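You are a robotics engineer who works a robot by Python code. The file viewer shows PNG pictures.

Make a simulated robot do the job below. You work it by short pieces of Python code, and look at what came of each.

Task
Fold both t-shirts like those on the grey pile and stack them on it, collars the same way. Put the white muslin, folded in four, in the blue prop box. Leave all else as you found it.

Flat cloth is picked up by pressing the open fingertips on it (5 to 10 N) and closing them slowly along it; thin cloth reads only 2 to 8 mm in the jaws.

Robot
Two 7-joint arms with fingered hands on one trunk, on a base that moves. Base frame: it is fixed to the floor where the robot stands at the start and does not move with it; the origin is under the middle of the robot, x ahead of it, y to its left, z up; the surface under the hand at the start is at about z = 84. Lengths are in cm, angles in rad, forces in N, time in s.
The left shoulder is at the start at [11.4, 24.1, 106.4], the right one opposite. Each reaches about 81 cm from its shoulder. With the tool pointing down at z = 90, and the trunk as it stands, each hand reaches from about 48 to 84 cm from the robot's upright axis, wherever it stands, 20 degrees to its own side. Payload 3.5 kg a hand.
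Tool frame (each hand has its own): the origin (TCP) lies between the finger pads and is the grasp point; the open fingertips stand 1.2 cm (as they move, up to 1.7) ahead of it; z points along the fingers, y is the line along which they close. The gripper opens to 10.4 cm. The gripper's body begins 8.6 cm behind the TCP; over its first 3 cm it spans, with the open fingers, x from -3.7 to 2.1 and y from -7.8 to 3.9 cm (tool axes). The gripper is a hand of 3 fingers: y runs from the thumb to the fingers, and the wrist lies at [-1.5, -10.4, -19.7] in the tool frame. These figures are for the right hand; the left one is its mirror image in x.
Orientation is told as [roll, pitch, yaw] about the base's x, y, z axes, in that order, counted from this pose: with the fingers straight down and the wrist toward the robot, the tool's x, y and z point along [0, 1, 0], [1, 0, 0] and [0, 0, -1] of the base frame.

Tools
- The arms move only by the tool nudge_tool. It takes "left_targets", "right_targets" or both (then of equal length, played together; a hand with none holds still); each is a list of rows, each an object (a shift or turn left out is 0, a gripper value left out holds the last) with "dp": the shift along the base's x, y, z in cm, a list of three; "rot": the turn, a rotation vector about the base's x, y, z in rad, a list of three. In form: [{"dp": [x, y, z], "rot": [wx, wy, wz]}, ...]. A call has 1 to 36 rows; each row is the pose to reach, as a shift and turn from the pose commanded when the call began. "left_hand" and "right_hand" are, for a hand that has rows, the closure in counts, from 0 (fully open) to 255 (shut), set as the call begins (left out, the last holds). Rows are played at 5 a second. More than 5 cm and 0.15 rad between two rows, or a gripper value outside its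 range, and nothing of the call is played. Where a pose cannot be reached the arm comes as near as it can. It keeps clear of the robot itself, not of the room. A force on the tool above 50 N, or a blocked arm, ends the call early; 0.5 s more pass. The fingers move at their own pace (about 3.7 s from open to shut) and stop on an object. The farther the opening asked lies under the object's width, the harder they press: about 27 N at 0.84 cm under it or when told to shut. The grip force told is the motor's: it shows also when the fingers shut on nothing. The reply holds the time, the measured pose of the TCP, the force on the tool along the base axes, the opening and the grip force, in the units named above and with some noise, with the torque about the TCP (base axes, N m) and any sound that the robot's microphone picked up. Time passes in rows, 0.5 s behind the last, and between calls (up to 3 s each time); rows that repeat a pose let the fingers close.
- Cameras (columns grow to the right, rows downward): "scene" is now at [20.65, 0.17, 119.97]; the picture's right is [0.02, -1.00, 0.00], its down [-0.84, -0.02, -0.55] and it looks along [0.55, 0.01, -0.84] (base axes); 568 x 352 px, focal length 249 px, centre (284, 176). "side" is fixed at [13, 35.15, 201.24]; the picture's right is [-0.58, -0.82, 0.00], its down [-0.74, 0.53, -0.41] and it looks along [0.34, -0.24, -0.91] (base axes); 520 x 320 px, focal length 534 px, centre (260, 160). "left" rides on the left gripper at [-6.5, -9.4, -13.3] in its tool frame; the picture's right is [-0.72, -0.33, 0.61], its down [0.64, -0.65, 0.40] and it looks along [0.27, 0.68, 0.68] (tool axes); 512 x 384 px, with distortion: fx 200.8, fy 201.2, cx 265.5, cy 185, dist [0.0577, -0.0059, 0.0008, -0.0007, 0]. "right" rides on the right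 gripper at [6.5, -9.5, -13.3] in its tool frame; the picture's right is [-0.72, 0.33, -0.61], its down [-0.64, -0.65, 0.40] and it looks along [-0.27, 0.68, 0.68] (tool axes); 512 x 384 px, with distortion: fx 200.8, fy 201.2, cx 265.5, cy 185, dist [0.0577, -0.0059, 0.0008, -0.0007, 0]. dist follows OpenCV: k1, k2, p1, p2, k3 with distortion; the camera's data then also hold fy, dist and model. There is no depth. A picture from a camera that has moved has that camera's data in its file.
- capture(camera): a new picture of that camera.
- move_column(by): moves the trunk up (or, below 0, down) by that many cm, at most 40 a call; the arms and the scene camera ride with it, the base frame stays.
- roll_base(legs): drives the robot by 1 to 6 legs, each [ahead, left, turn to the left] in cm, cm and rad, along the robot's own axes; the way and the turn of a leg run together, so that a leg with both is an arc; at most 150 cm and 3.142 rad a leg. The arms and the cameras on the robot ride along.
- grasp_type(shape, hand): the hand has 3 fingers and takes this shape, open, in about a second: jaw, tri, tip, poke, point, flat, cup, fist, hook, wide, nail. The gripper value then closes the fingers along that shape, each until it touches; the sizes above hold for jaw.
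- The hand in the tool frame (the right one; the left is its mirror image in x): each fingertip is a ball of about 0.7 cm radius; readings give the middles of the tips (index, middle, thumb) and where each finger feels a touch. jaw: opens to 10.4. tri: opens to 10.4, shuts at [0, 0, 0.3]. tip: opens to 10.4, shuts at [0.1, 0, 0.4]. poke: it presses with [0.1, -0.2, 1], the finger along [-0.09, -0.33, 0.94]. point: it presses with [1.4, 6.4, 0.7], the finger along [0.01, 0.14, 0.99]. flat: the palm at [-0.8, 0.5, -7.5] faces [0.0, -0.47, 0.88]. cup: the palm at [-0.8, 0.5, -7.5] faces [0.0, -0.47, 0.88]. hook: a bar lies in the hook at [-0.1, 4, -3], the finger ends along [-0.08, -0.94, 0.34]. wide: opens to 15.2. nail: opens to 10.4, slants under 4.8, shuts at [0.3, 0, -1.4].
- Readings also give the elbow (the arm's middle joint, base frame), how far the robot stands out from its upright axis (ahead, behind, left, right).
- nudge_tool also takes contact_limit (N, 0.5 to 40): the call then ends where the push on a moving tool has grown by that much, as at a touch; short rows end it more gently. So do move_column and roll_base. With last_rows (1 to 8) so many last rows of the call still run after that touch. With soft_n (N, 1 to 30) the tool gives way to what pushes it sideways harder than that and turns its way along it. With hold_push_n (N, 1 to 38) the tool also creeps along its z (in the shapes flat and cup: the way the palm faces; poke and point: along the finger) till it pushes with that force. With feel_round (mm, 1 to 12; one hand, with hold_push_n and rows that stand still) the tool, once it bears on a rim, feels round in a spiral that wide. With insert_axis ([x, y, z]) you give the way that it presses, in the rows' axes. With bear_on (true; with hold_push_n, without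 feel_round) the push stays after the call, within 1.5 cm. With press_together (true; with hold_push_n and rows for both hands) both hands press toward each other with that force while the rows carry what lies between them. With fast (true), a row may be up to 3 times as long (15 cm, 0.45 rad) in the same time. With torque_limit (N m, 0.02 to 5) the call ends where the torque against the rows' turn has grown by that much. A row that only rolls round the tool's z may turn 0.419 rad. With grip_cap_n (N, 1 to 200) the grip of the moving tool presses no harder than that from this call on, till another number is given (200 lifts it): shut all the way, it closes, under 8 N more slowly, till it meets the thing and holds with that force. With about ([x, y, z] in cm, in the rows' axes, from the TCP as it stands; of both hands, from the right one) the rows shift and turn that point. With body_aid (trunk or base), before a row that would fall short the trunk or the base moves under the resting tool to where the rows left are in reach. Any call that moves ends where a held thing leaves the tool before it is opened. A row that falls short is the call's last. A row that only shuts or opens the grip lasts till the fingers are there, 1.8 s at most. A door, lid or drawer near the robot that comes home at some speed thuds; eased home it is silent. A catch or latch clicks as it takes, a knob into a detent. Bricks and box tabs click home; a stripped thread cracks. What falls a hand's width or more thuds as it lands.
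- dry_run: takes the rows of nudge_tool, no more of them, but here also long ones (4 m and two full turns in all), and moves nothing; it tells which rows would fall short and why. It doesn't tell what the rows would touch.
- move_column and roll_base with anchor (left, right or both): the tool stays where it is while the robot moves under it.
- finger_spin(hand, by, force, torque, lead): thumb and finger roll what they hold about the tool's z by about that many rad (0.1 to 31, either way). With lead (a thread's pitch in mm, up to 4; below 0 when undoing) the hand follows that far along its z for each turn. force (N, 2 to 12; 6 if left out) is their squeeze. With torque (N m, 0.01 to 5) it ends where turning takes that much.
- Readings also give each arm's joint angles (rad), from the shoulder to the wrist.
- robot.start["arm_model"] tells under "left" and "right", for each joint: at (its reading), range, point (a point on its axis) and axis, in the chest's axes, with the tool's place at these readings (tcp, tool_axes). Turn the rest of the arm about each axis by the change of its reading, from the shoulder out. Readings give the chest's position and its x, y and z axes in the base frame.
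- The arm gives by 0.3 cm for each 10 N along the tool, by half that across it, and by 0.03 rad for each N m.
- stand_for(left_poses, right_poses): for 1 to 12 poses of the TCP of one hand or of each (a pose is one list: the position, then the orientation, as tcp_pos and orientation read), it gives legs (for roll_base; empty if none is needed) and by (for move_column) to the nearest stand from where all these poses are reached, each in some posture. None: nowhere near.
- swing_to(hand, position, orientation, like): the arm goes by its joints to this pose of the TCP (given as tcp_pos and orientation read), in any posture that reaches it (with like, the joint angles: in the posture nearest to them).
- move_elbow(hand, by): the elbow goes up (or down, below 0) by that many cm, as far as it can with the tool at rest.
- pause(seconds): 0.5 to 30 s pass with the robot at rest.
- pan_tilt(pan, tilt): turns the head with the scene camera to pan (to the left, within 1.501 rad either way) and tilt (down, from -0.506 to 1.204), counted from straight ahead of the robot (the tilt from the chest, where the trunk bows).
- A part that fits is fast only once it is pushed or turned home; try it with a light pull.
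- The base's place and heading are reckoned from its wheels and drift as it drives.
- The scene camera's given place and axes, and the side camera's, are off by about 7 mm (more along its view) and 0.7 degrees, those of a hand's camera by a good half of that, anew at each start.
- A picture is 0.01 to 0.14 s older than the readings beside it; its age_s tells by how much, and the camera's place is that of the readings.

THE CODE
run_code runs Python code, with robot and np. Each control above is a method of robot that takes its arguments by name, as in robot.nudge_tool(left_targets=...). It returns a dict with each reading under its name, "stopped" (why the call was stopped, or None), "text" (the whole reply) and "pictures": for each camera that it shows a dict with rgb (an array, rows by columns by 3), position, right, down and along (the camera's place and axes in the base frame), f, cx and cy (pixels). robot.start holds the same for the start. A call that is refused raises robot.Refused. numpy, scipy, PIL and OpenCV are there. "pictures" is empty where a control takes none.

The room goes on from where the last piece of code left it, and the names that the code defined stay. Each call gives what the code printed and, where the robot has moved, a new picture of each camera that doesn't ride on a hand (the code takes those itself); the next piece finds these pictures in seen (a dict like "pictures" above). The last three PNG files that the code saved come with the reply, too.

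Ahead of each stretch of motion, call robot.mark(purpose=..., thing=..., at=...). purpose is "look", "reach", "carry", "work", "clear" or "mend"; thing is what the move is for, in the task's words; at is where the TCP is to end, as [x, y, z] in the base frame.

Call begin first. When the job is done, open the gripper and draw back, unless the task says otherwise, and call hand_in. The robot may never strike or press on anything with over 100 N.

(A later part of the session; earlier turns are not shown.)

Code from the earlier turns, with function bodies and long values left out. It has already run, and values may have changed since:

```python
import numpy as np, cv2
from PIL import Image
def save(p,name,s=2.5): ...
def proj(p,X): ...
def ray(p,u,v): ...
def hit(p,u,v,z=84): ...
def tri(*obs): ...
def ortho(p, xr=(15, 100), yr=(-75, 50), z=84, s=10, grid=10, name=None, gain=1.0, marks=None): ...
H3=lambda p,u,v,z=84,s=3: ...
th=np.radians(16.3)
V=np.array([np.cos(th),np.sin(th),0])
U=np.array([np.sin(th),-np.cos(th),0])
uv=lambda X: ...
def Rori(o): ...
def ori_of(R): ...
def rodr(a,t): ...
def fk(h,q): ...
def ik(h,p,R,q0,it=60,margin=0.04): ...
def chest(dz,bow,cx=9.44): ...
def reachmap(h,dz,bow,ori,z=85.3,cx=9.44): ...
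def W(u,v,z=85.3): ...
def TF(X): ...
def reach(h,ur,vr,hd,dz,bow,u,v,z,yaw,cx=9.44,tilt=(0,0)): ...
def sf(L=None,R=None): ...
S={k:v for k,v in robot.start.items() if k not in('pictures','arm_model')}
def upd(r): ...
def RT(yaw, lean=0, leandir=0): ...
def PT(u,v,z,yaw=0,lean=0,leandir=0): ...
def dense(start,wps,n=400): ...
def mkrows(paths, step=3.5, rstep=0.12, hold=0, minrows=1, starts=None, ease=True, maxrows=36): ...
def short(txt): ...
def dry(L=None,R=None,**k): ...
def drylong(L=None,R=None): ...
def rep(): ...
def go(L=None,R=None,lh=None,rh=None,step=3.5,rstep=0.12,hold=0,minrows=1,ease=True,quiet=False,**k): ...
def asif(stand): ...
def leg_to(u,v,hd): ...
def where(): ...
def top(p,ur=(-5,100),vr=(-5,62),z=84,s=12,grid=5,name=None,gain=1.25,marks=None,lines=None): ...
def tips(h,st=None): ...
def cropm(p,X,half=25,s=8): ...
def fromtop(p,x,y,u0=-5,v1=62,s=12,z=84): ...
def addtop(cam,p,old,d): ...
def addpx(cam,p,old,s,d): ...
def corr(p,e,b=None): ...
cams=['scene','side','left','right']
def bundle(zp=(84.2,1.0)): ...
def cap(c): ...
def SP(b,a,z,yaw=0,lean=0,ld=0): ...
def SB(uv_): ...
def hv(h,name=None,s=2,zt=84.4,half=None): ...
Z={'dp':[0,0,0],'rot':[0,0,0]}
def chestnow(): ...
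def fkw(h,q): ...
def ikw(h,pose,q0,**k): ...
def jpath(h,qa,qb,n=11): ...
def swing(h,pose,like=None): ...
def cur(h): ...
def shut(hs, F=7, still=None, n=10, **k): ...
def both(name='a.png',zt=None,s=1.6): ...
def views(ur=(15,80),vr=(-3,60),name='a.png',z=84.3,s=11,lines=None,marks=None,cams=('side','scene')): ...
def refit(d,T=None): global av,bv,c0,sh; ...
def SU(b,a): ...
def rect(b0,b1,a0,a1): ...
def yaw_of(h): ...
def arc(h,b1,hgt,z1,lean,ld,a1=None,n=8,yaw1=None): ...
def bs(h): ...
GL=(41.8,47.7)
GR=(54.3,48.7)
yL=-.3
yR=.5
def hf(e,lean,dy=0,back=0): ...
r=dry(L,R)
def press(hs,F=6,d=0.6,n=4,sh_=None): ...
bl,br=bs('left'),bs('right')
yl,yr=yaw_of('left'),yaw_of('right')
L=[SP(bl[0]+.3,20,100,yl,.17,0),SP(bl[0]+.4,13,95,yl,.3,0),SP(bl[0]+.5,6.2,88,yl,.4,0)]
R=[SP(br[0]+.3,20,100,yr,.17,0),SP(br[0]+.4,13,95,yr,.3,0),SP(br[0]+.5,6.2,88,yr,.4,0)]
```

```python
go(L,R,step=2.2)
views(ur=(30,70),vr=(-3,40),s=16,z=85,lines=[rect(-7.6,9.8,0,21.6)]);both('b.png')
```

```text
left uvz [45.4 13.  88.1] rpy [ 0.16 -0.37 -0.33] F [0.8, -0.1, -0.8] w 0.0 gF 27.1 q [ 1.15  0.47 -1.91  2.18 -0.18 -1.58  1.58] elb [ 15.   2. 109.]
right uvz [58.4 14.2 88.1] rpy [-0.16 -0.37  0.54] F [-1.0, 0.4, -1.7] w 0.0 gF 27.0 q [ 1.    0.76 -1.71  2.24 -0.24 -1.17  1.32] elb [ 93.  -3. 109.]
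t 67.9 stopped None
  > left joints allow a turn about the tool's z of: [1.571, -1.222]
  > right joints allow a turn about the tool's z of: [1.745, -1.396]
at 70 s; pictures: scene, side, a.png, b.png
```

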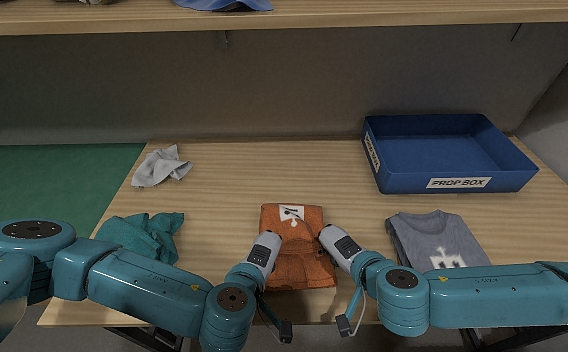

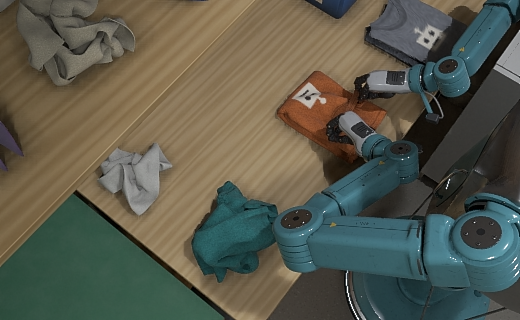

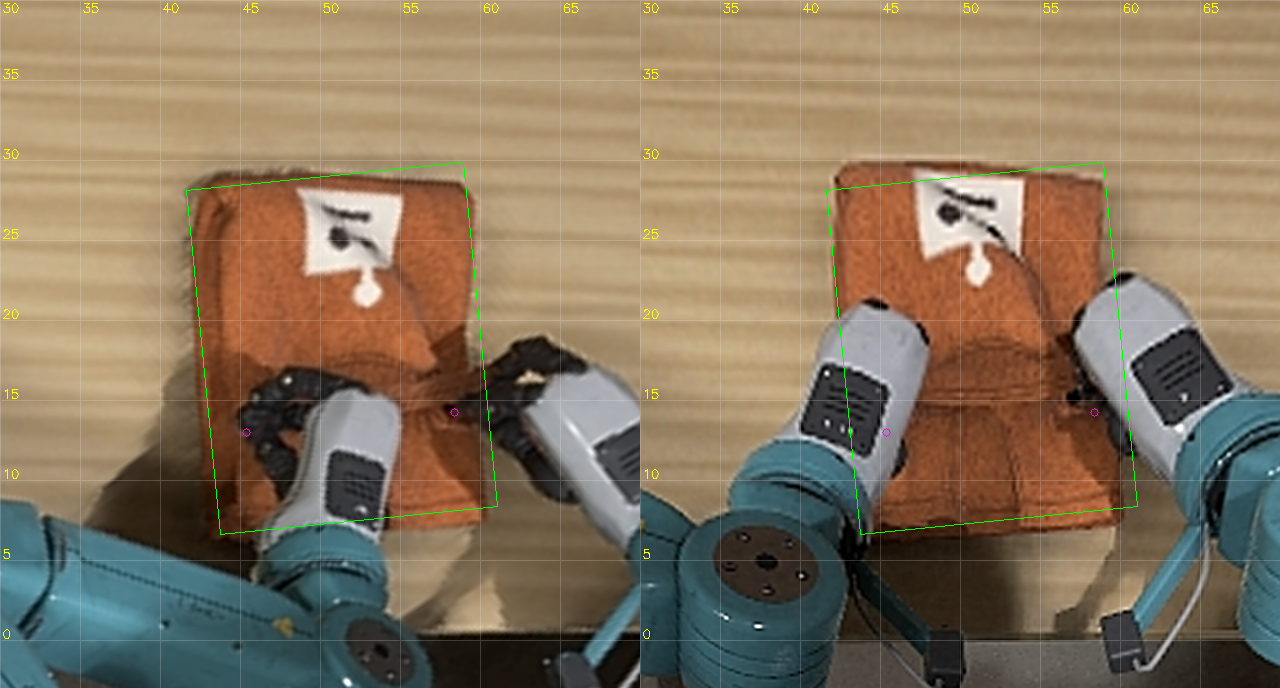

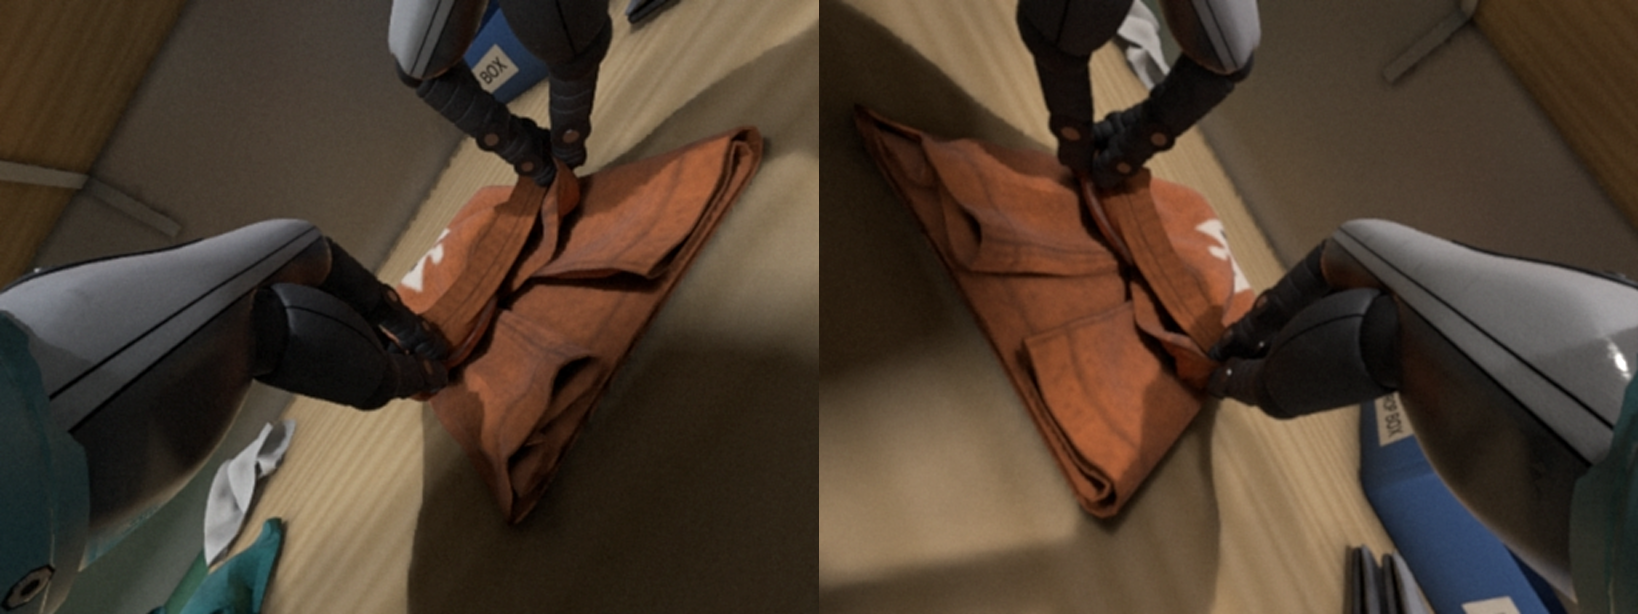

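```python
def tf(h): return TF(cur(h)[0])
def ty(h): return ori_of(cur(h)[1])[2]-th
yl,yr=-.3,.5
go([PT(45.4,11.3,87.5,yl,.42,.05)],[PT(58.4,12.1,87.5,yr,.42,.05)],minrows=3,quiet=True)
robot.mark(purpose='clear',thing='orange t-shirt',at=[float(a) for a in W(62,10,96)])
L=[PT(45.45,9.8,87.4,yl,.36,.05),PT(45.6,6.0,87.0,yl,.2,.05)]
R=[PT(58.45,10.6,87.4,yr,.36,.05),PT(58.6,6.8,87.0,yr,.2,.05)]
dry(L,R,minrows=8,ease=False)
go(L,R,lh=190,rh=190,minrows=8,ease=False,quiet=True)
go([PT(44.5,5.5,90,yl-.05,.1,.05),PT(36,13,96,-.6)],[PT(59.5,6.3,90,yr,.1,.05),PT(66,14,96,.9)])
views(ur=(30,70),vr=(-3,40),s=16,z=85.3);both('b.png')
```

```text
8 rows: every row is in reach
left uvz [36.  12.9 95.9] rpy [ 0.   0.  -0.6] F [0.2, -0.1, 0.3] w 2.71 gF 0.1 q [ 1.49  0.97 -1.69  2.33  0.79 -1.02  0.95] elb [  3.  -3. 120.]
right uvz [65.9 14.  96. ] rpy [0.   0.01 0.9 ] F [-0.4, -0.5, -0.5] w 2.77 gF 0.0 q [ 1.47  1.07 -1.63  2.2   1.14 -0.82  0.35] elb [ 99.  -5. 120.]
t 77.1 stopped None
  > left joints allow a turn about the tool's z of: [3.84, -1.92]
  > right joints allow a turn about the tool's z of: [2.269, -3.491]
at 77 s; pictures: scene, side, a.png, b.png
```

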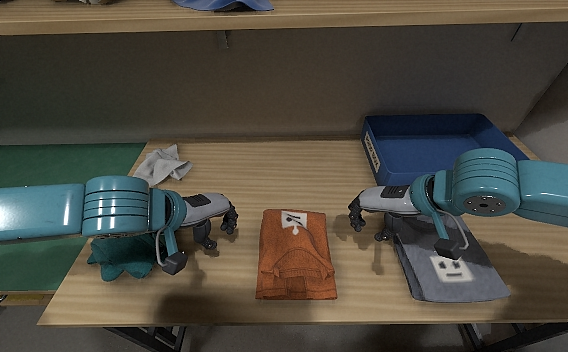

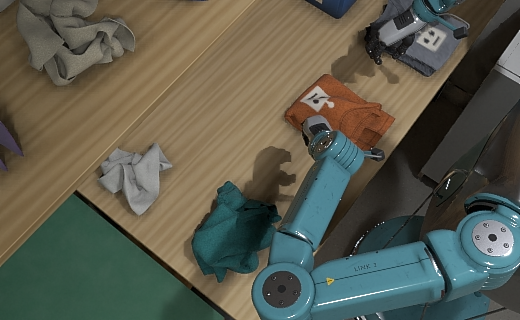

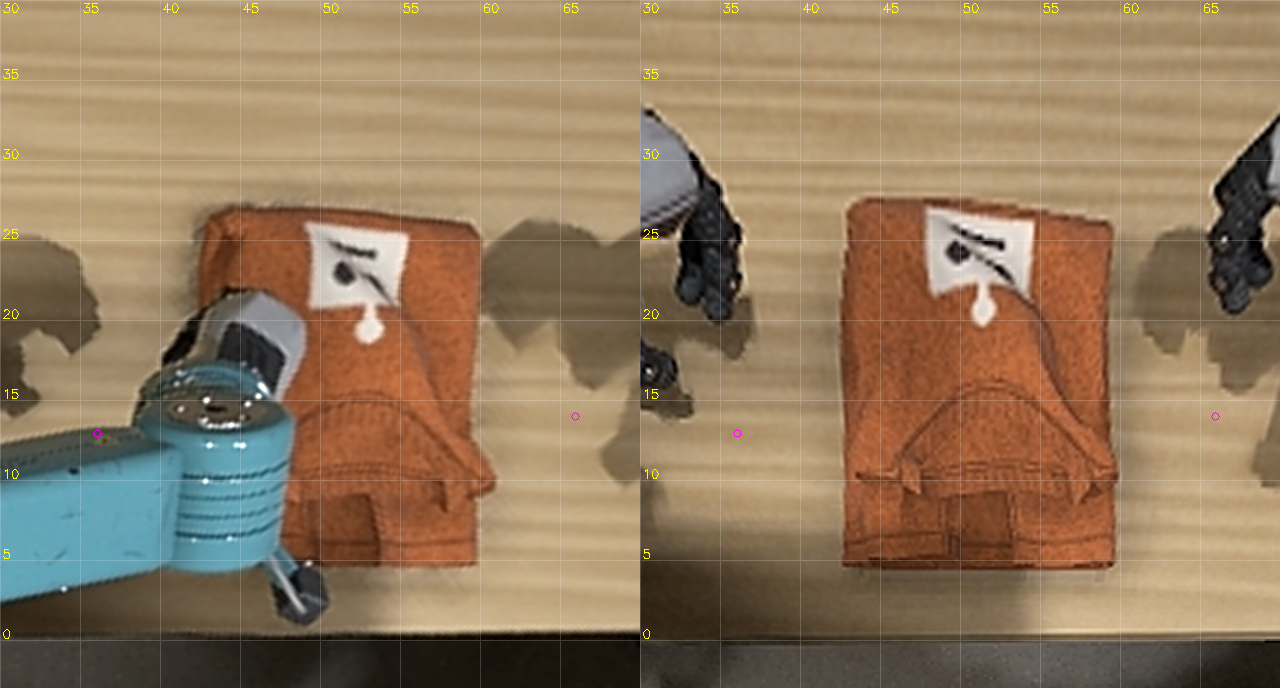

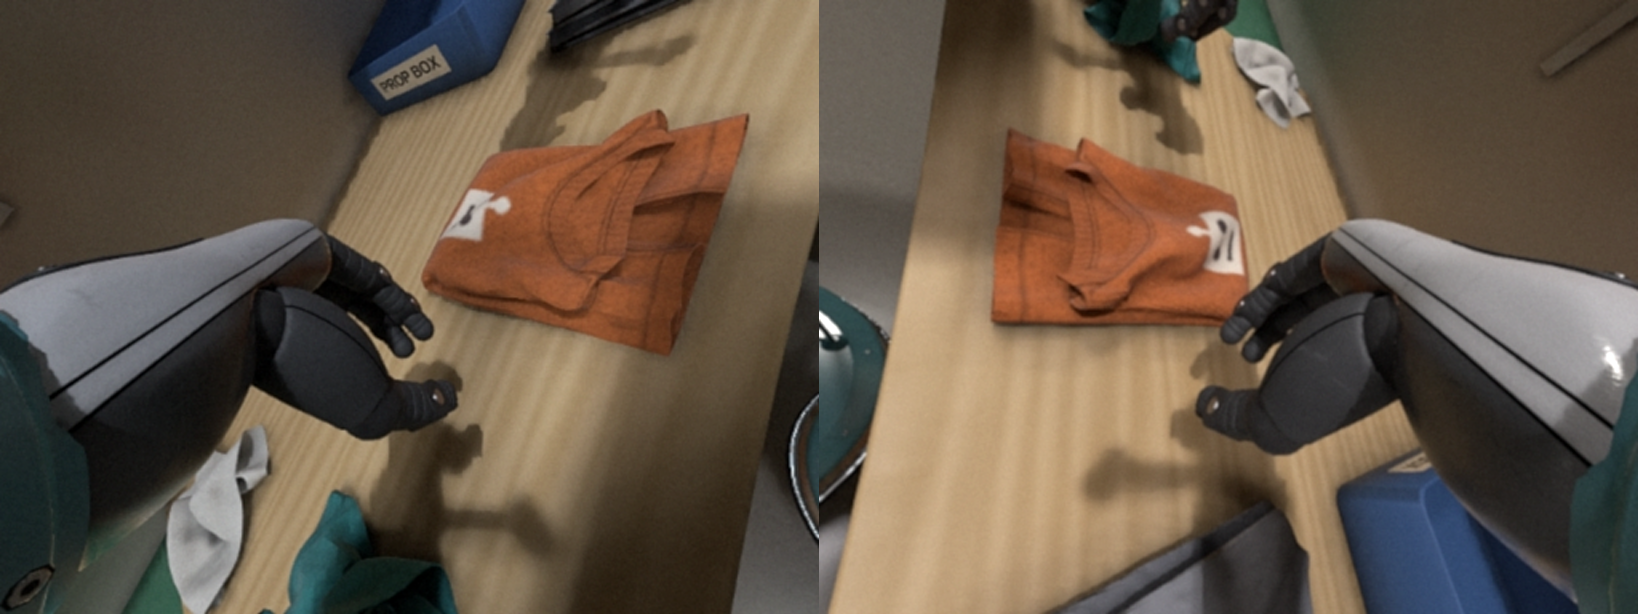

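```python
CP={c:cap(c) for c in cams}
def crop(p,X,half=60,s=6,gain=1.3,grid=20,halfy=None):
    m=proj(p,X);hy=halfy or half;x0,y0=int(m[0]-half),int(m[1]-hy)
    im=cv2.copyMakeBorder(p['rgb'],400,400,400,400,cv2.BORDER_CONSTANT)[y0+400:y0+400+2*hy,x0+400:x0+400+2*half]
    im=cv2.resize(np.clip(im*float(gain),0,255).astype(np.uint8),None,fx=s,fy=s,interpolation=cv2.INTER_CUBIC)
    for x in range(-(-x0//grid)*grid,x0+2*half,grid):
        cv2.line(im,(int((x-x0)*s),0),(int((x-x0)*s),8),(255,255,0),1);cv2.putText(im,str(x),(int((x-x0)*s)+2,20),0,.42,(255,255,0),1)
    for y in range(-(-y0//grid)*grid,y0+2*hy,grid):
        cv2.line(im,(0,int((y-y0)*s)),(8,int((y-y0)*s)),(255,255,0),1);cv2.putText(im,str(y),(10,int((y-y0)*s)+4),0,.42,(255,255,0),1)
    return im,(x0,y0,s)
def quad(X,name='a.png',halfs=(50,50,100,100),size=600,CPs=None):
    global QI
    CPs=CPs or CP;ims=[];QI={}
    for k,(c,hf) in enumerate(zip(cams,halfs)):
        im,info=crop(CPs[c],X,hf,size/2/hf);ims.append(im[:size,:size]);QI[c]=(CPs[c],info,(k%2)*size,(k//2)*size)
    Image.fromarray(np.vstack([np.hstack(ims[:2]),np.hstack(ims[2:])])).save(name)
def q3(*pts,z=None):
    # points given in the quad picture's pixels
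    size=QI['right'][2];obs=[]
    for x,y in pts:
        c=cams[int(x//size)+2*int(y//size)];p,(x0,y0,s),ox,oy=QI[c];obs.append((p,x0+(x-ox)/s,y0+(y-oy)/s))
    if len(obs)==1:return TF(hit(*obs[0],z=z)).round(1)
    X,e=tri(*obs);return TF(X).round(1),np.round(e,2)
quad(W(51,13,85.5),halfs=(50,60,100,100),size=700)
```

```text
at 77 s; pictures: a.png
```

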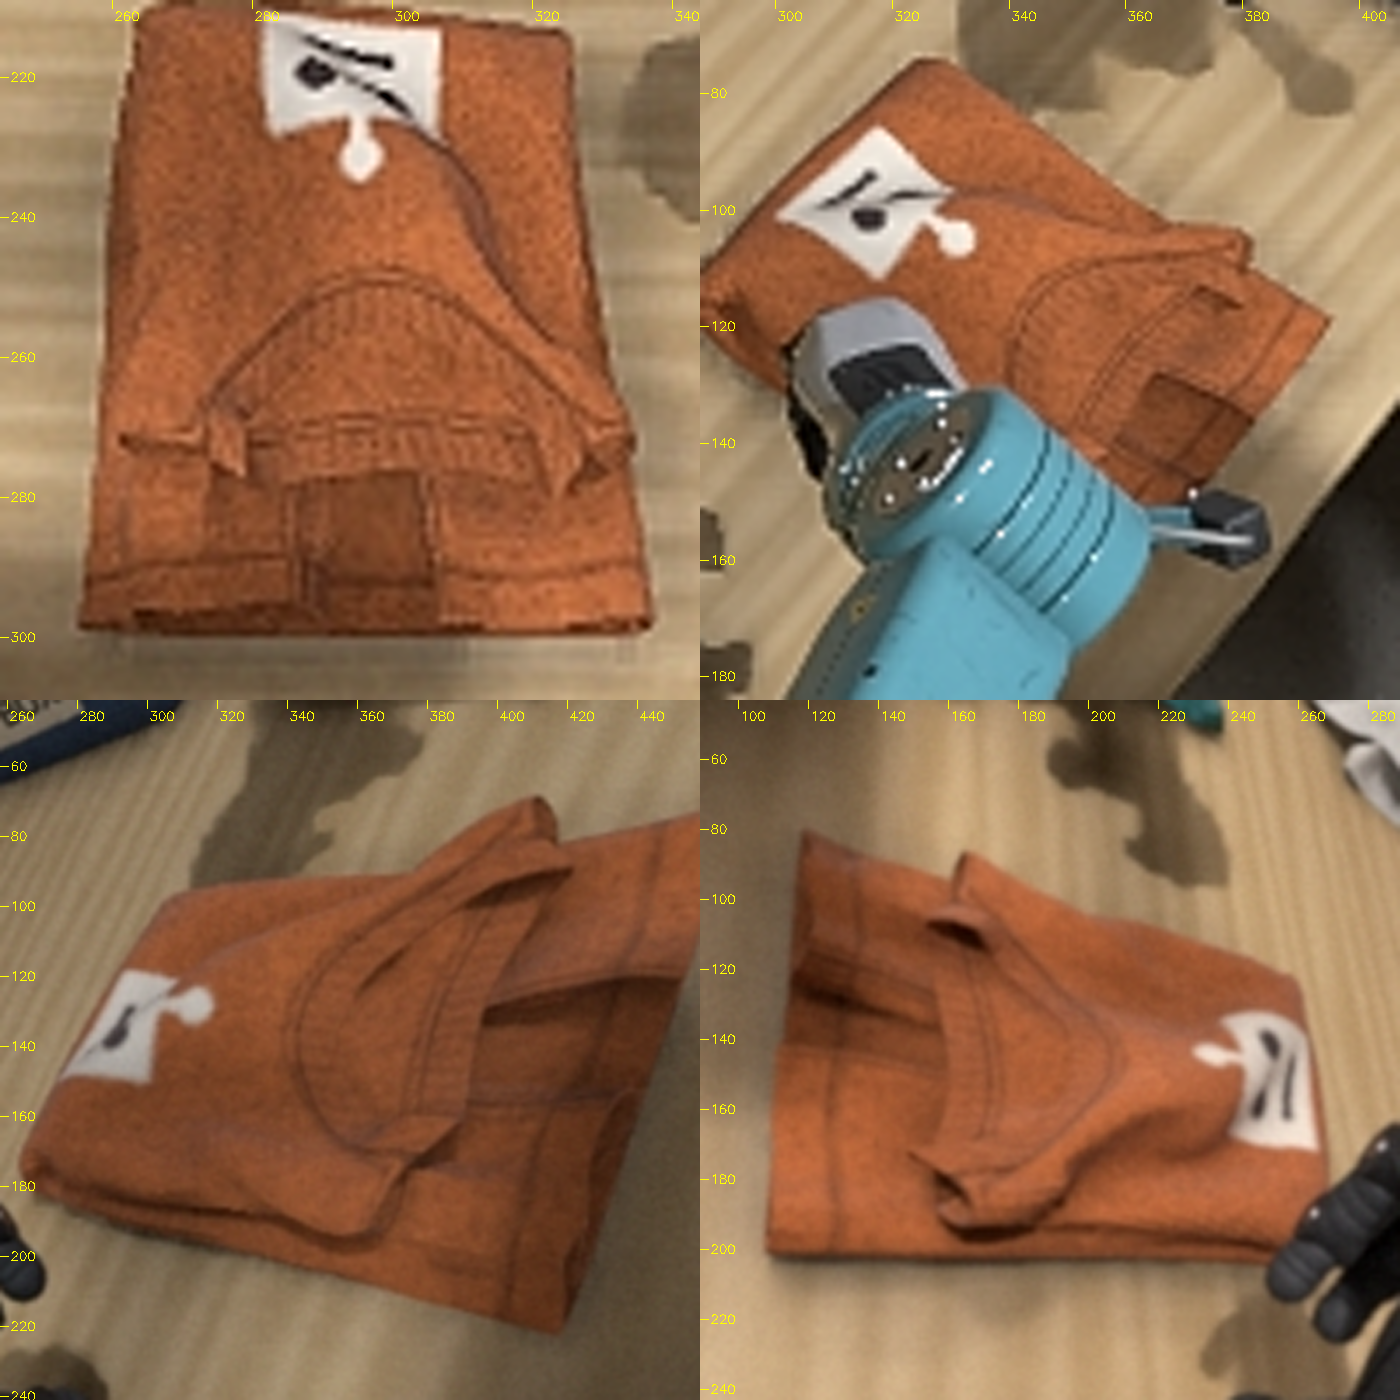

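```python
print('colR',q3((565,497),(1243,304),(572,869),(908,1153)))
print('colL',q3((243,473),(460,1122),(925,920)))
print('shL',q3((120,440),(368,1236),(963,853)))
print('shR',q3((634,440),(1250,235),(541,797),(950,1215)))
print('neck',q3((380,275),(297,1055),(1120,1055)))
print('antenna',q3((360,158),(957,238),(195,1003),(1210,1052)))
print('hemL',q3((78,628),(560,1333),(805,831)))
print('hemR',q3((652,630),(1331,319),(769,1252)))
print('neckback',q3((385,472),(482,1030),(947,1075)))
print('printTR',q3((440,30),(877,127),(122,970),(1318,1150)))
```

```text
colR (array([57.1,  7.8, 86.8]), array([0.13, 0.02, 0.1 , 0.08]))
colL (array([47.6,  8.3, 87. ]), array([0.2 , 0.13, 0.08]))
shL (array([43.6,  9.6, 86.8]), array([0.12, 0.09, 0.05]))
shR (array([59.4,  9.1, 87.7]), array([0.11, 0.22, 0.08, 0.34]))
neck (array([51.2, 15.4, 85.9]), array([0.76, 0.69, 0.48]))
antenna (array([51.4, 18.6, 88.4]), array([0.02, 0.04, 0.03, 0.02]))
hemL (array([42.6,  4.9, 84.3]), array([0.07, 0.1 , 0.06]))
hemR (array([59.8,  4.8, 85.1]), array([0.15, 0.1 , 0.1 ]))
neckback (array([52.3,  9.4, 84.7]), array([0.33, 0.22, 0.18]))
printTR (array([54.4, 24.9, 87.1]), array([0.04, 0.05, 0.04, 0.04]))
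at 77 s; pictures: none, as the robot has not moved
```

```python
robot.mark(purpose='mend',thing='orange t-shirt, ruck in the top half',at=[float(a) for a in W(45,9.9,86.7)])
yl,yr=-.3,.3
L=[PT(43,10.5,92,-.4),PT(45.0,9.8,88.6,yl)];R=[PT(60,10.5,92,.45),PT(58.2,9.5,88.6,yr)]
r=dry(L+[PT(45,9.8,86.5,yl)],R+[PT(58.2,9.5,86.5,yr)])
if 'every row' in r['text']:
    go(L+[PT(45,9.8,86.6,yl)],R+[PT(58.2,9.5,86.7,yr)],lh=160,rh=160,step=2.5);both()
```

```text
7 rows: every row is in reach
left uvz [44.9  9.8 86.7] rpy [-0.  -0.  -0.3] F [0.7, -0.7, 0.4] w 3.82 gF 0.0 q [ 1.21  0.54 -1.78  2.2   0.33 -1.4   1.52] elb [ 13.   2. 111.]
right uvz [58.2  9.5 86.7] rpy [ 0.   -0.    0.31] F [-0.7, -0.7, 0.0] w 4.03 gF 0.1 q [ 1.1   0.68 -1.68  2.26  0.29 -1.38  1.41] elb [ 91.  -0. 110.]
t 79.9 stopped None
  > left joints allow a turn about the tool's z of: [1.222, -1.571]
  > right joints allow a turn about the tool's z of: [1.571, -1.047]
at 80 s; pictures: scene, side, a.png
```

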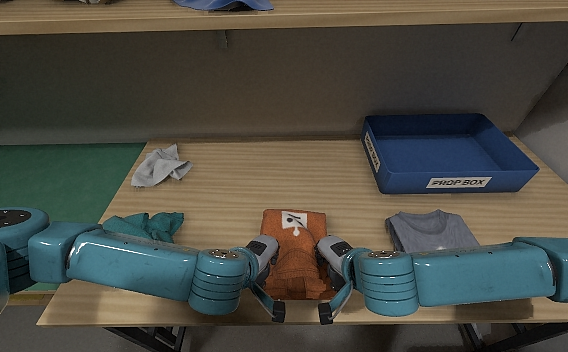

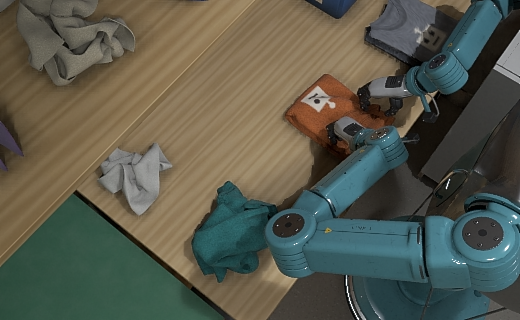

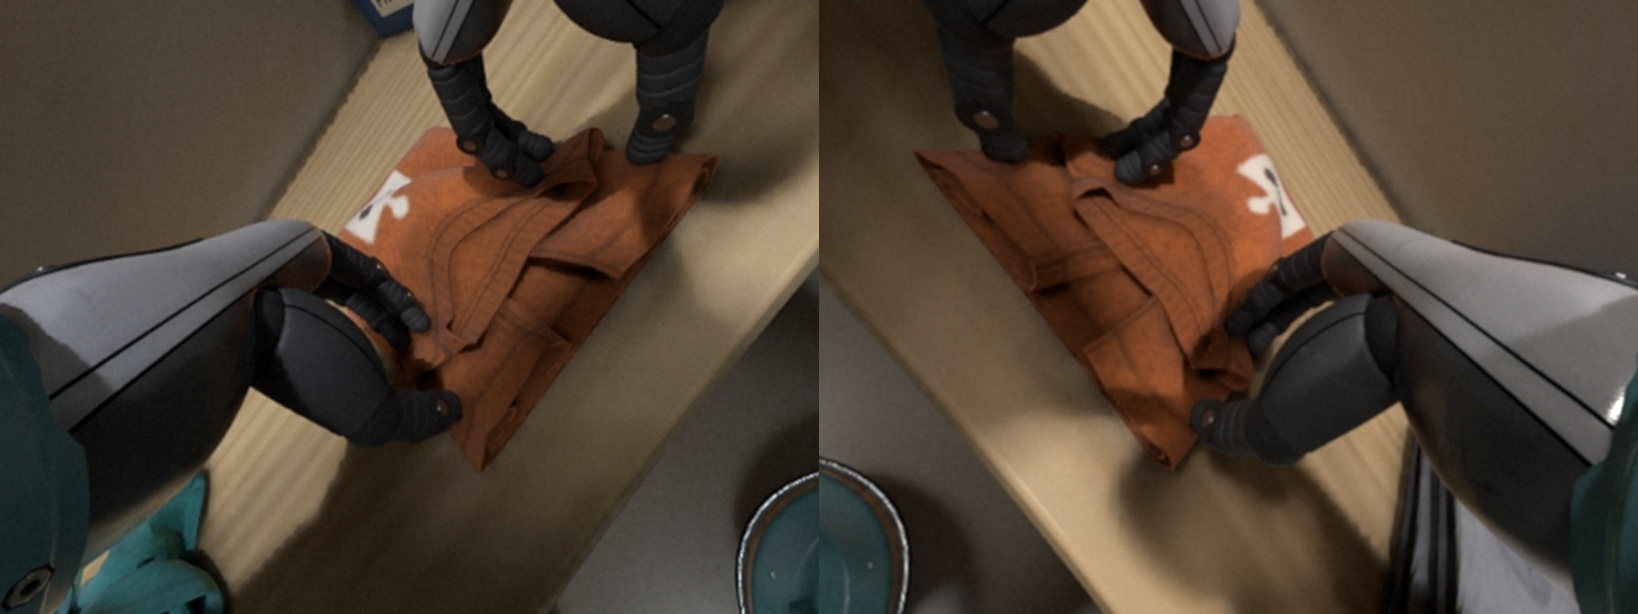

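```python
def close(hs,n=9,val=255,**k):
    a={}
    for h in hs:a[h+'_targets']=[Z]*n;a[h+'_hand']=val
    upd(robot.nudge_tool(**a,**k))
close(['left','right']);print(S['left_gripper_width'],S['right_gripper_width'])
go([PT(44.8,11,90,yl),PT(44.6,14,94,yl)],[PT(58.2,10.7,90,yr),PT(58.2,13.7,94,yr)],step=2.2)
both()
```

```text
0.0 0.0
left uvz [44.6 14.  94. ] rpy [-0.   0.  -0.3] F [-0.9, 0.0, -0.5] w 0.0 gF 3.2 q [ 1.38  0.56 -1.64  2.2   0.6  -1.41  1.41] elb [ 12.   4. 116.]
right uvz [58.2 13.7 94. ] rpy [0.  0.  0.3] F [-1.1, -0.6, -0.2] w 0.0 gF 26.5 q [ 1.28  0.68 -1.54  2.26  0.57 -1.42  1.33] elb [ 91.   2. 114.]
t 85.7 stopped None
  > left joints allow a turn about the tool's z of: [4.014, -1.745]
  > right joints allow a turn about the tool's z of: [1.745, -4.014]
at 86 s; pictures: scene, side, a.png
```

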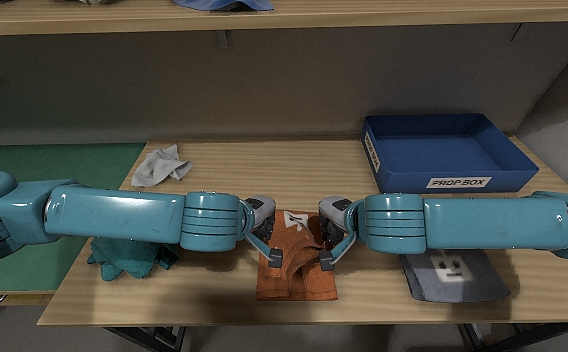

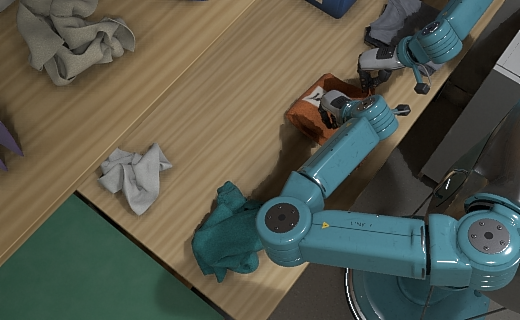

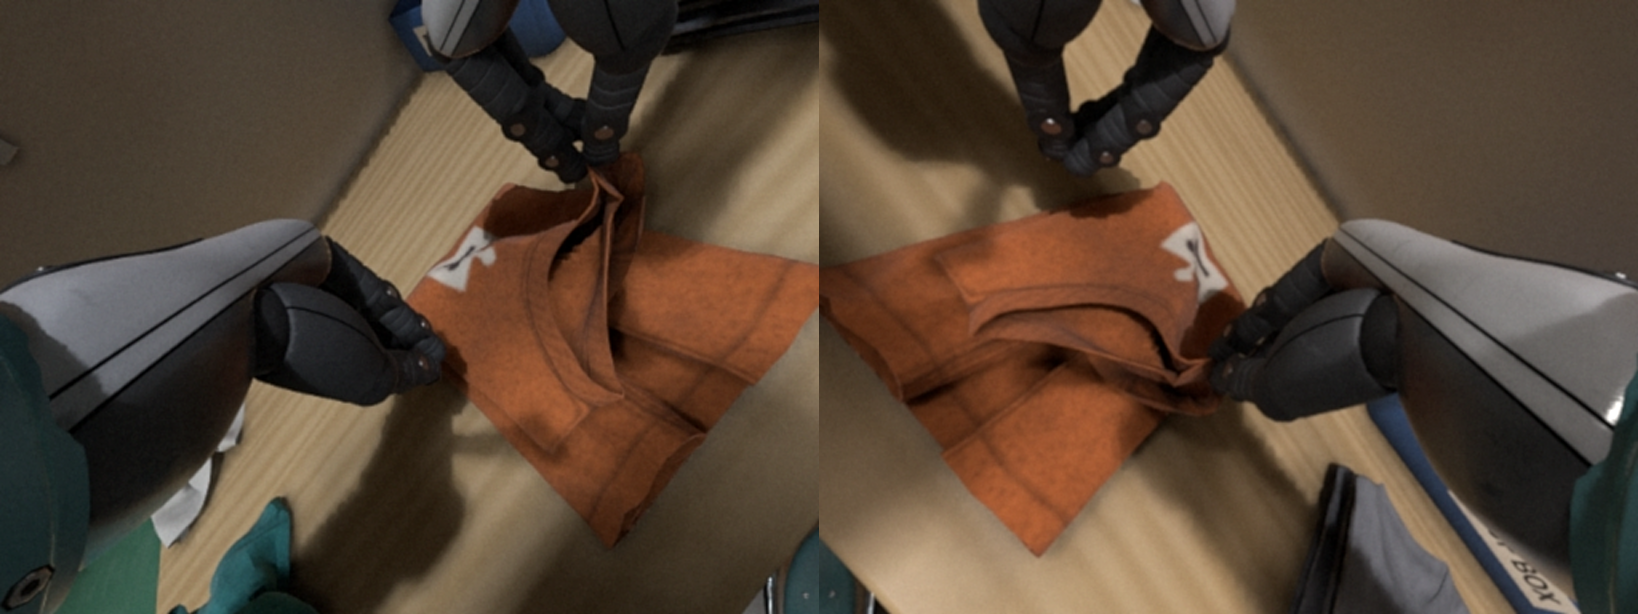

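```python
CP={c:cap(c) for c in cams}
quad(W(50,13,87),halfs=(55,60,125,125),size=700)
```

```text
at 86 s; pictures: a.png
```

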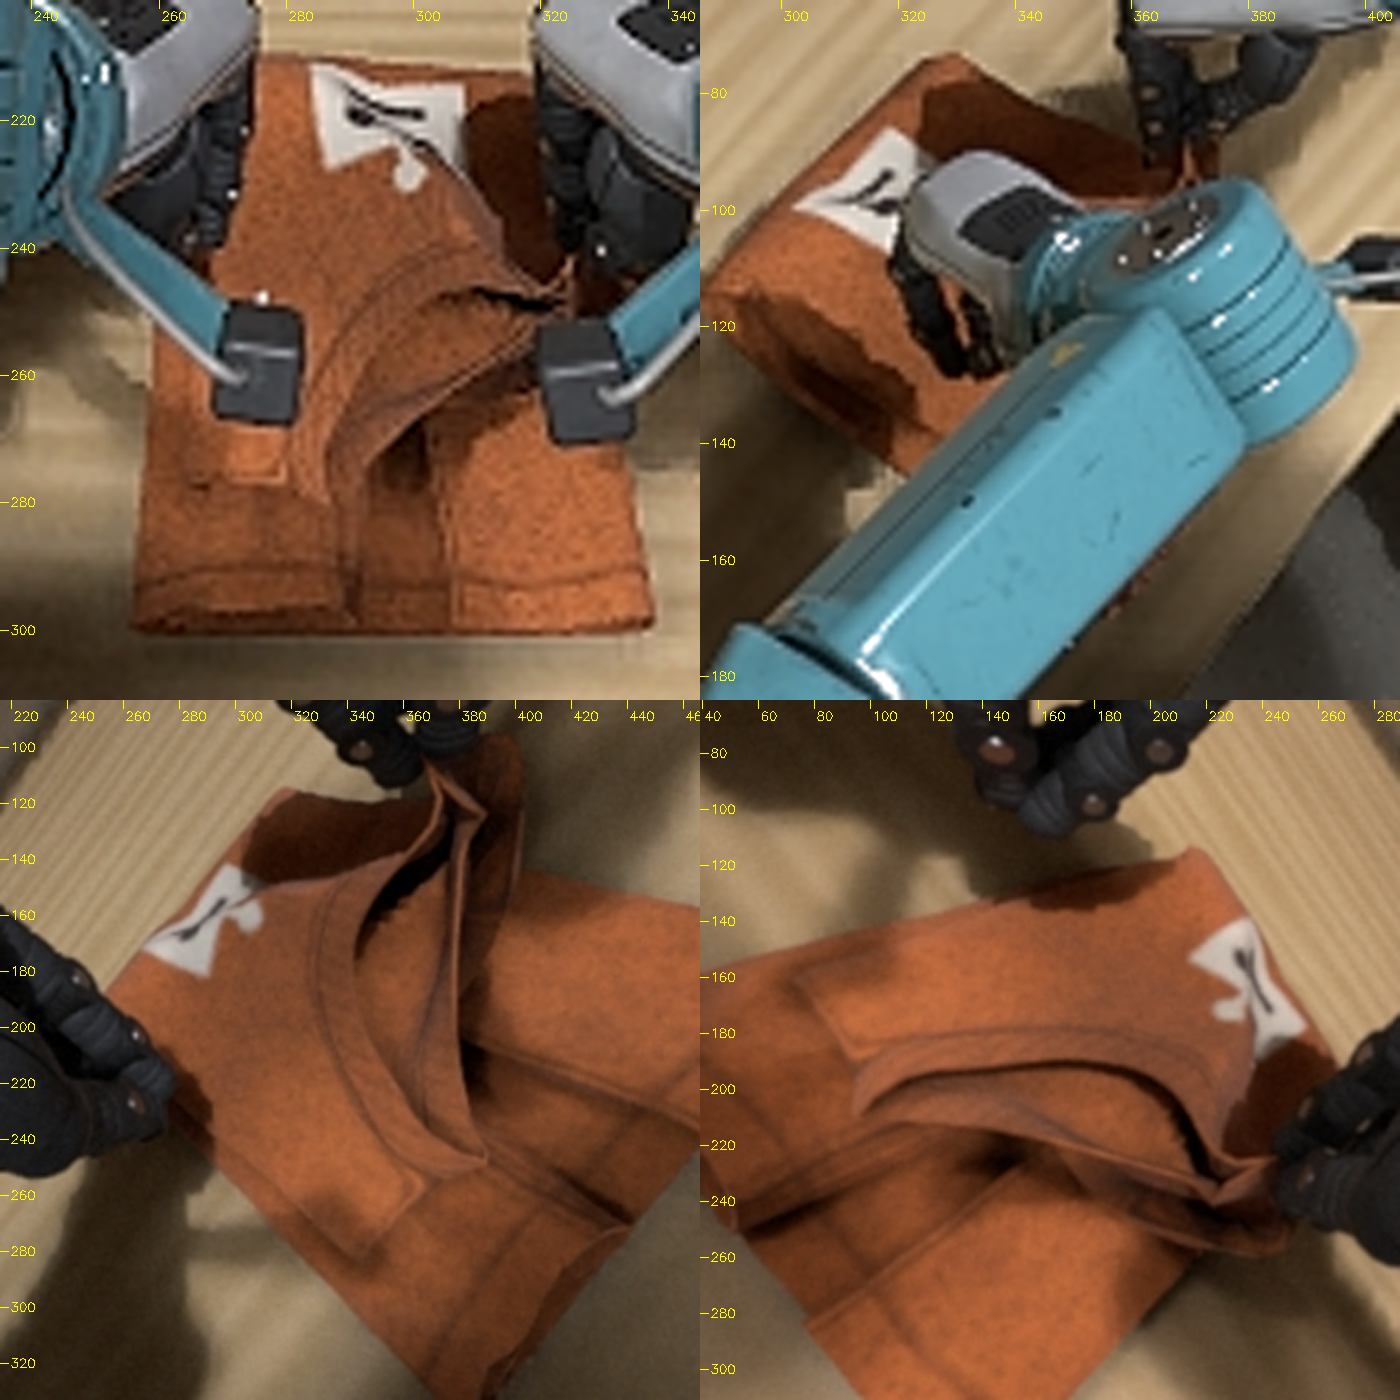

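```python
cl=q3((328,502),(487,1164),(857,1113));sl=q3((195,487),(360,1263),(795,985));print(cl,sl)
e=0.6*sl[0]+0.4*cl[0];print(e)
yl=-.15;g=np.array([e[0]+.15,e[1]+0.75])
go([PT(g[0],g[1]+1.5,91,yl-.08,.1,yl),PT(*g,88,yl,.15,yl),PT(*g,85.85,yl,.15,yl)],lh=198,step=2.0)
both();print([TF(t).round(1) for t in tips('left')])
```

```text
(array([49.3,  7.5, 87.6]), array([0.11, 0.06, 0.06])) (array([44.5,  8.8, 85.9]), array([0.16, 0.23, 0.09]))
[46.42  8.28 86.58]
left uvz [46.6  9.  85.9] rpy [-0.   -0.15 -0.15] F [0.9, 0.3, 1.5] w 2.44 gF 0.1 q [ 1.13  0.42 -1.86  2.19  0.09 -1.61  1.74] elb [ 16.   2. 108.]
right uvz [58.2 13.7 94. ] rpy [ 0.  -0.   0.3] F [-0.5, 0.1, 0.1] w 0.0 gF 27.2 q [ 1.28  0.68 -1.54  2.27  0.57 -1.42  1.33] elb [ 91.   2. 114.]
t 87.7 stopped None
  > left joints allow a turn about the tool's z of: [1.745, -0.524]
[array([47.5, 10.8, 85.7]), array([45.8, 11.1, 85.7]), array([46.3,  7.1, 85.4])]
at 89 s; pictures: scene, side, a.png
```

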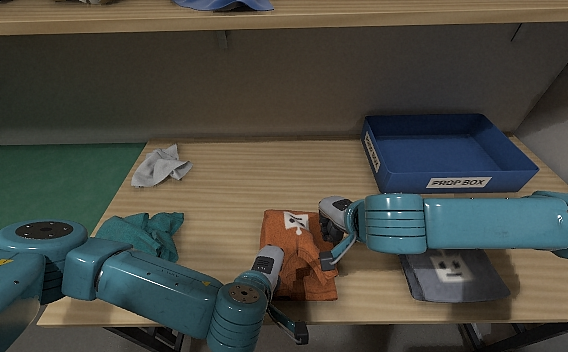

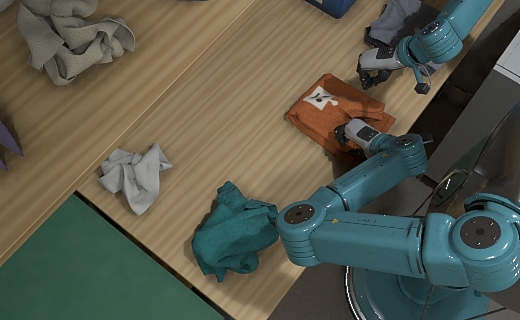

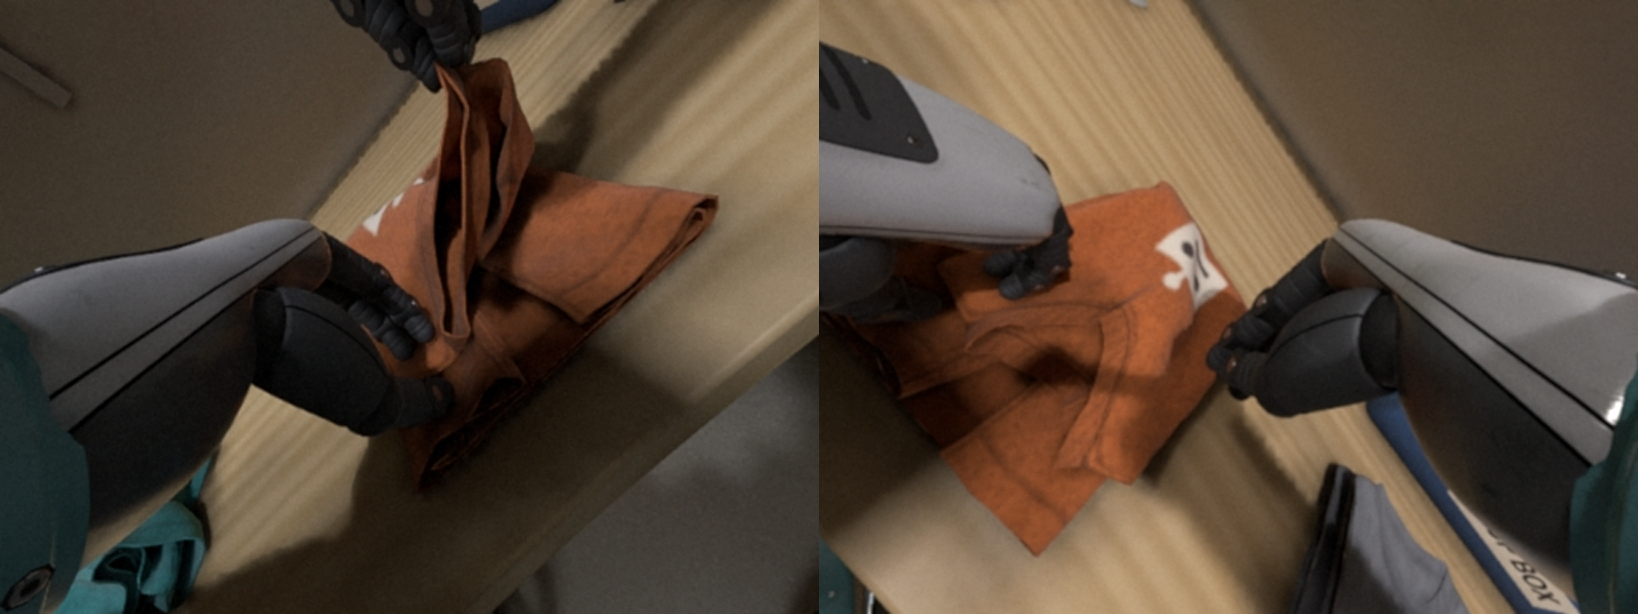

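```python
CP={c:cap(c) for c in cams}
quad(W(53,12,86),halfs=(55,60,140,125),size=700)
```

```text
at 89 s; pictures: a.png
```

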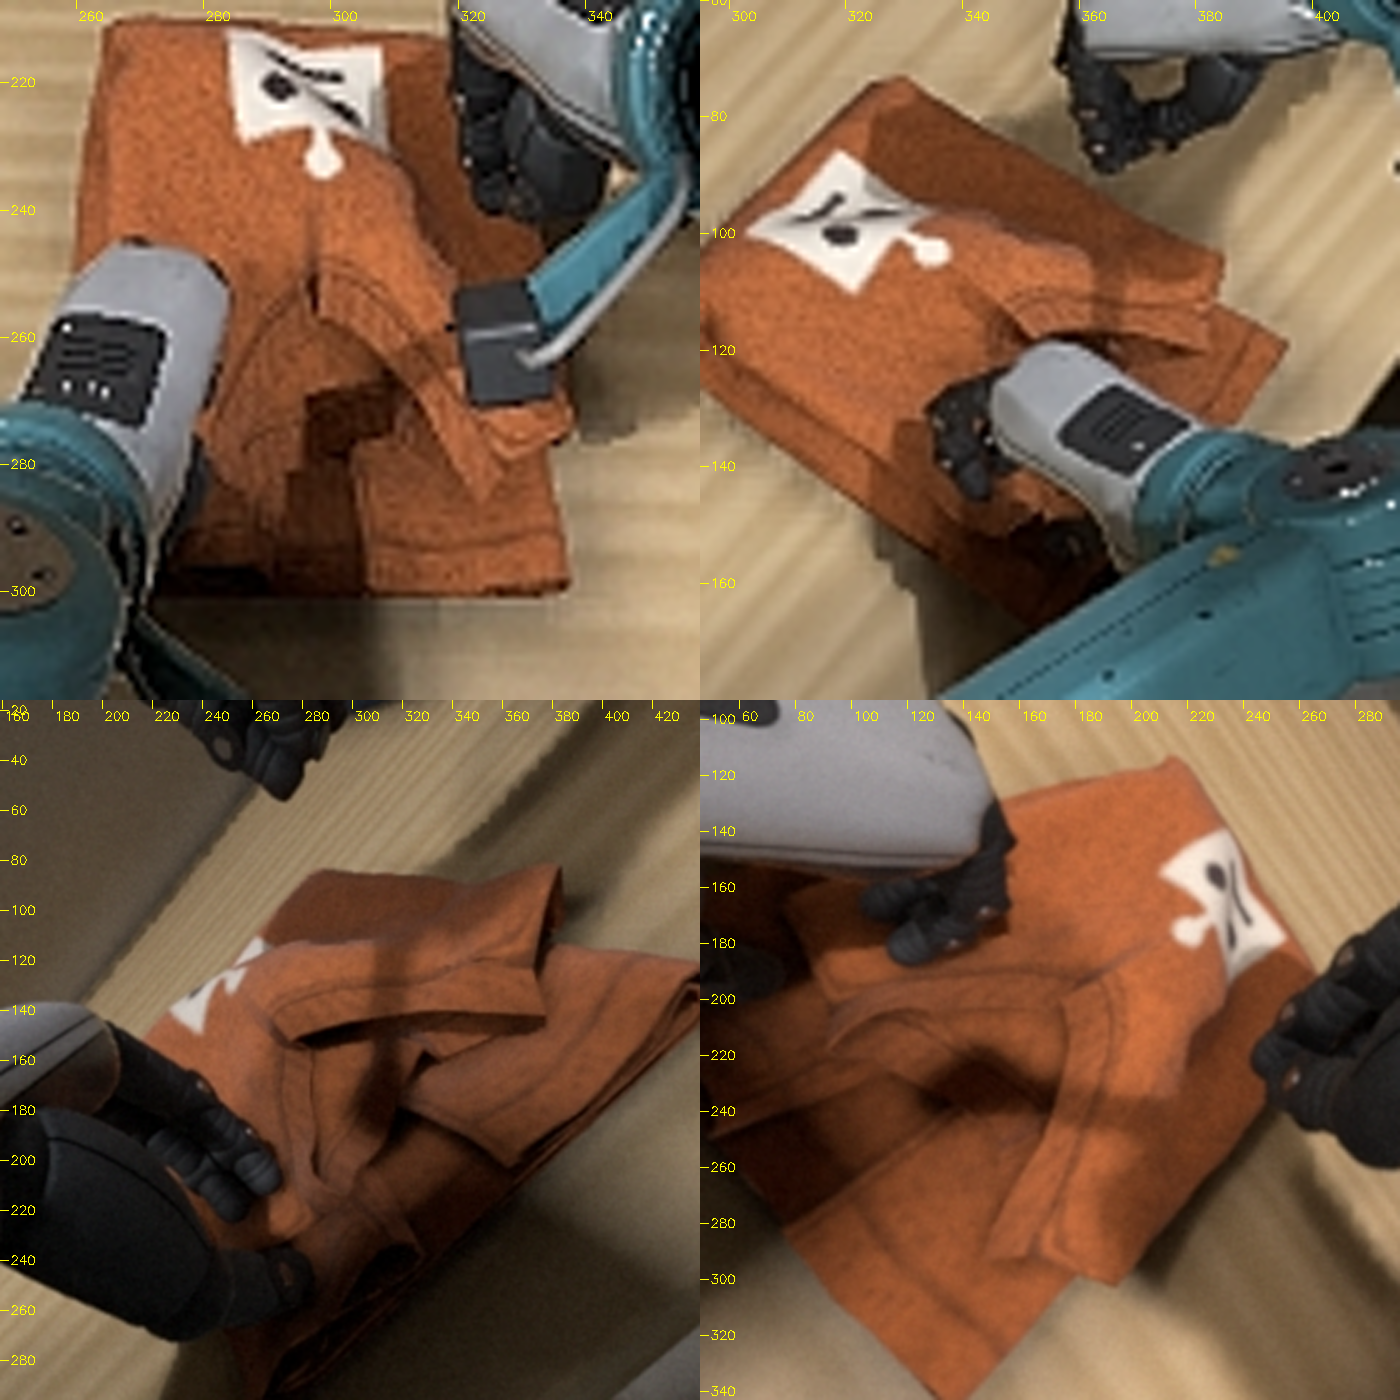

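```python
sr=q3((1115,1285),(557,868),(574,430),(1222,262));cr=q3((484,502),(1208,353),(545,1020),(990,1258));print(sr,cr)
e=0.65*sr[0]+0.35*cr[0];print(e)
yr=.15;g=np.array([e[0]-.2,e[1]+1.3])
R=[PT(g[0],g[1]+.5,91.5,yr+.05,.1,yr),PT(g[0],g[1]-.6,88.5,yr,.15,yr),PT(g[0],g[1]-.4,86.4,yr,.15,yr),PT(*g,86.0,yr,.15,yr)]
r=dry(None,R,step=1.5,minrows=9)
```

```text
(array([60. ,  8.6, 87.7]), array([0.06, 0.06, 0.04, 0.13])) (array([57.2,  7.1, 85.5]), array([0.05, 0.13, 0.1 , 0.11]))
[59.02   8.075 86.93 ]
9 rows: every row is in reach
at 89 s; pictures: scene, side
```

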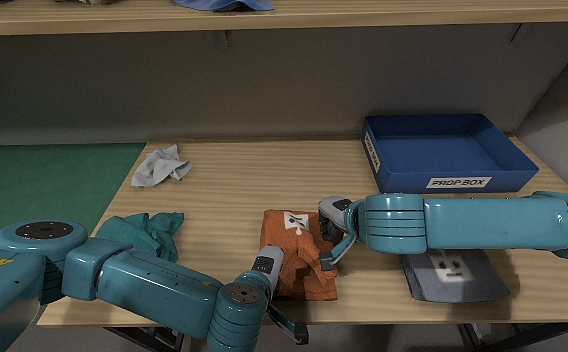

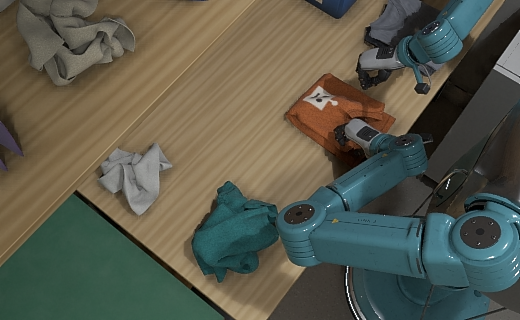

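```python
yr=.35;g=np.array([58.3,9.5])
R=[PT(g[0],g[1]+.5,91.5,yr,.1,yr),PT(g[0],g[1]-.6,88.5,yr,.15,yr),PT(g[0],g[1]-.4,86.5,yr,.15,yr),PT(*g,86.0,yr,.15,yr)]
go(None,R,rh=175,step=1.5,minrows=9);both();print([TF(t).round(1) for t in tips('right')])
```

```text
left uvz [46.6  9.  85.9] rpy [-0.   -0.15 -0.15] F [0.6, 0.4, 1.7] w 2.37 gF 0.2 q [ 1.13  0.42 -1.86  2.18  0.09 -1.61  1.74] elb [ 16.   2. 108.]
right uvz [58.3  9.5 86. ] rpy [-0.   -0.14  0.35] F [-1.0, -0.6, 0.4] w 3.4 gF 0.1 q [ 1.03  0.72 -1.73  2.29  0.03 -1.31  1.45] elb [ 92.  -2. 109.]
t 91.4 stopped None
  > right joints allow a turn about the tool's z of: [0.873, -1.222]
[array([56.9, 11.5, 85.9]), array([58.5, 12.1, 85.9]), array([59.2,  7.3, 85.3])]
at 91 s; pictures: scene, side, a.png
```

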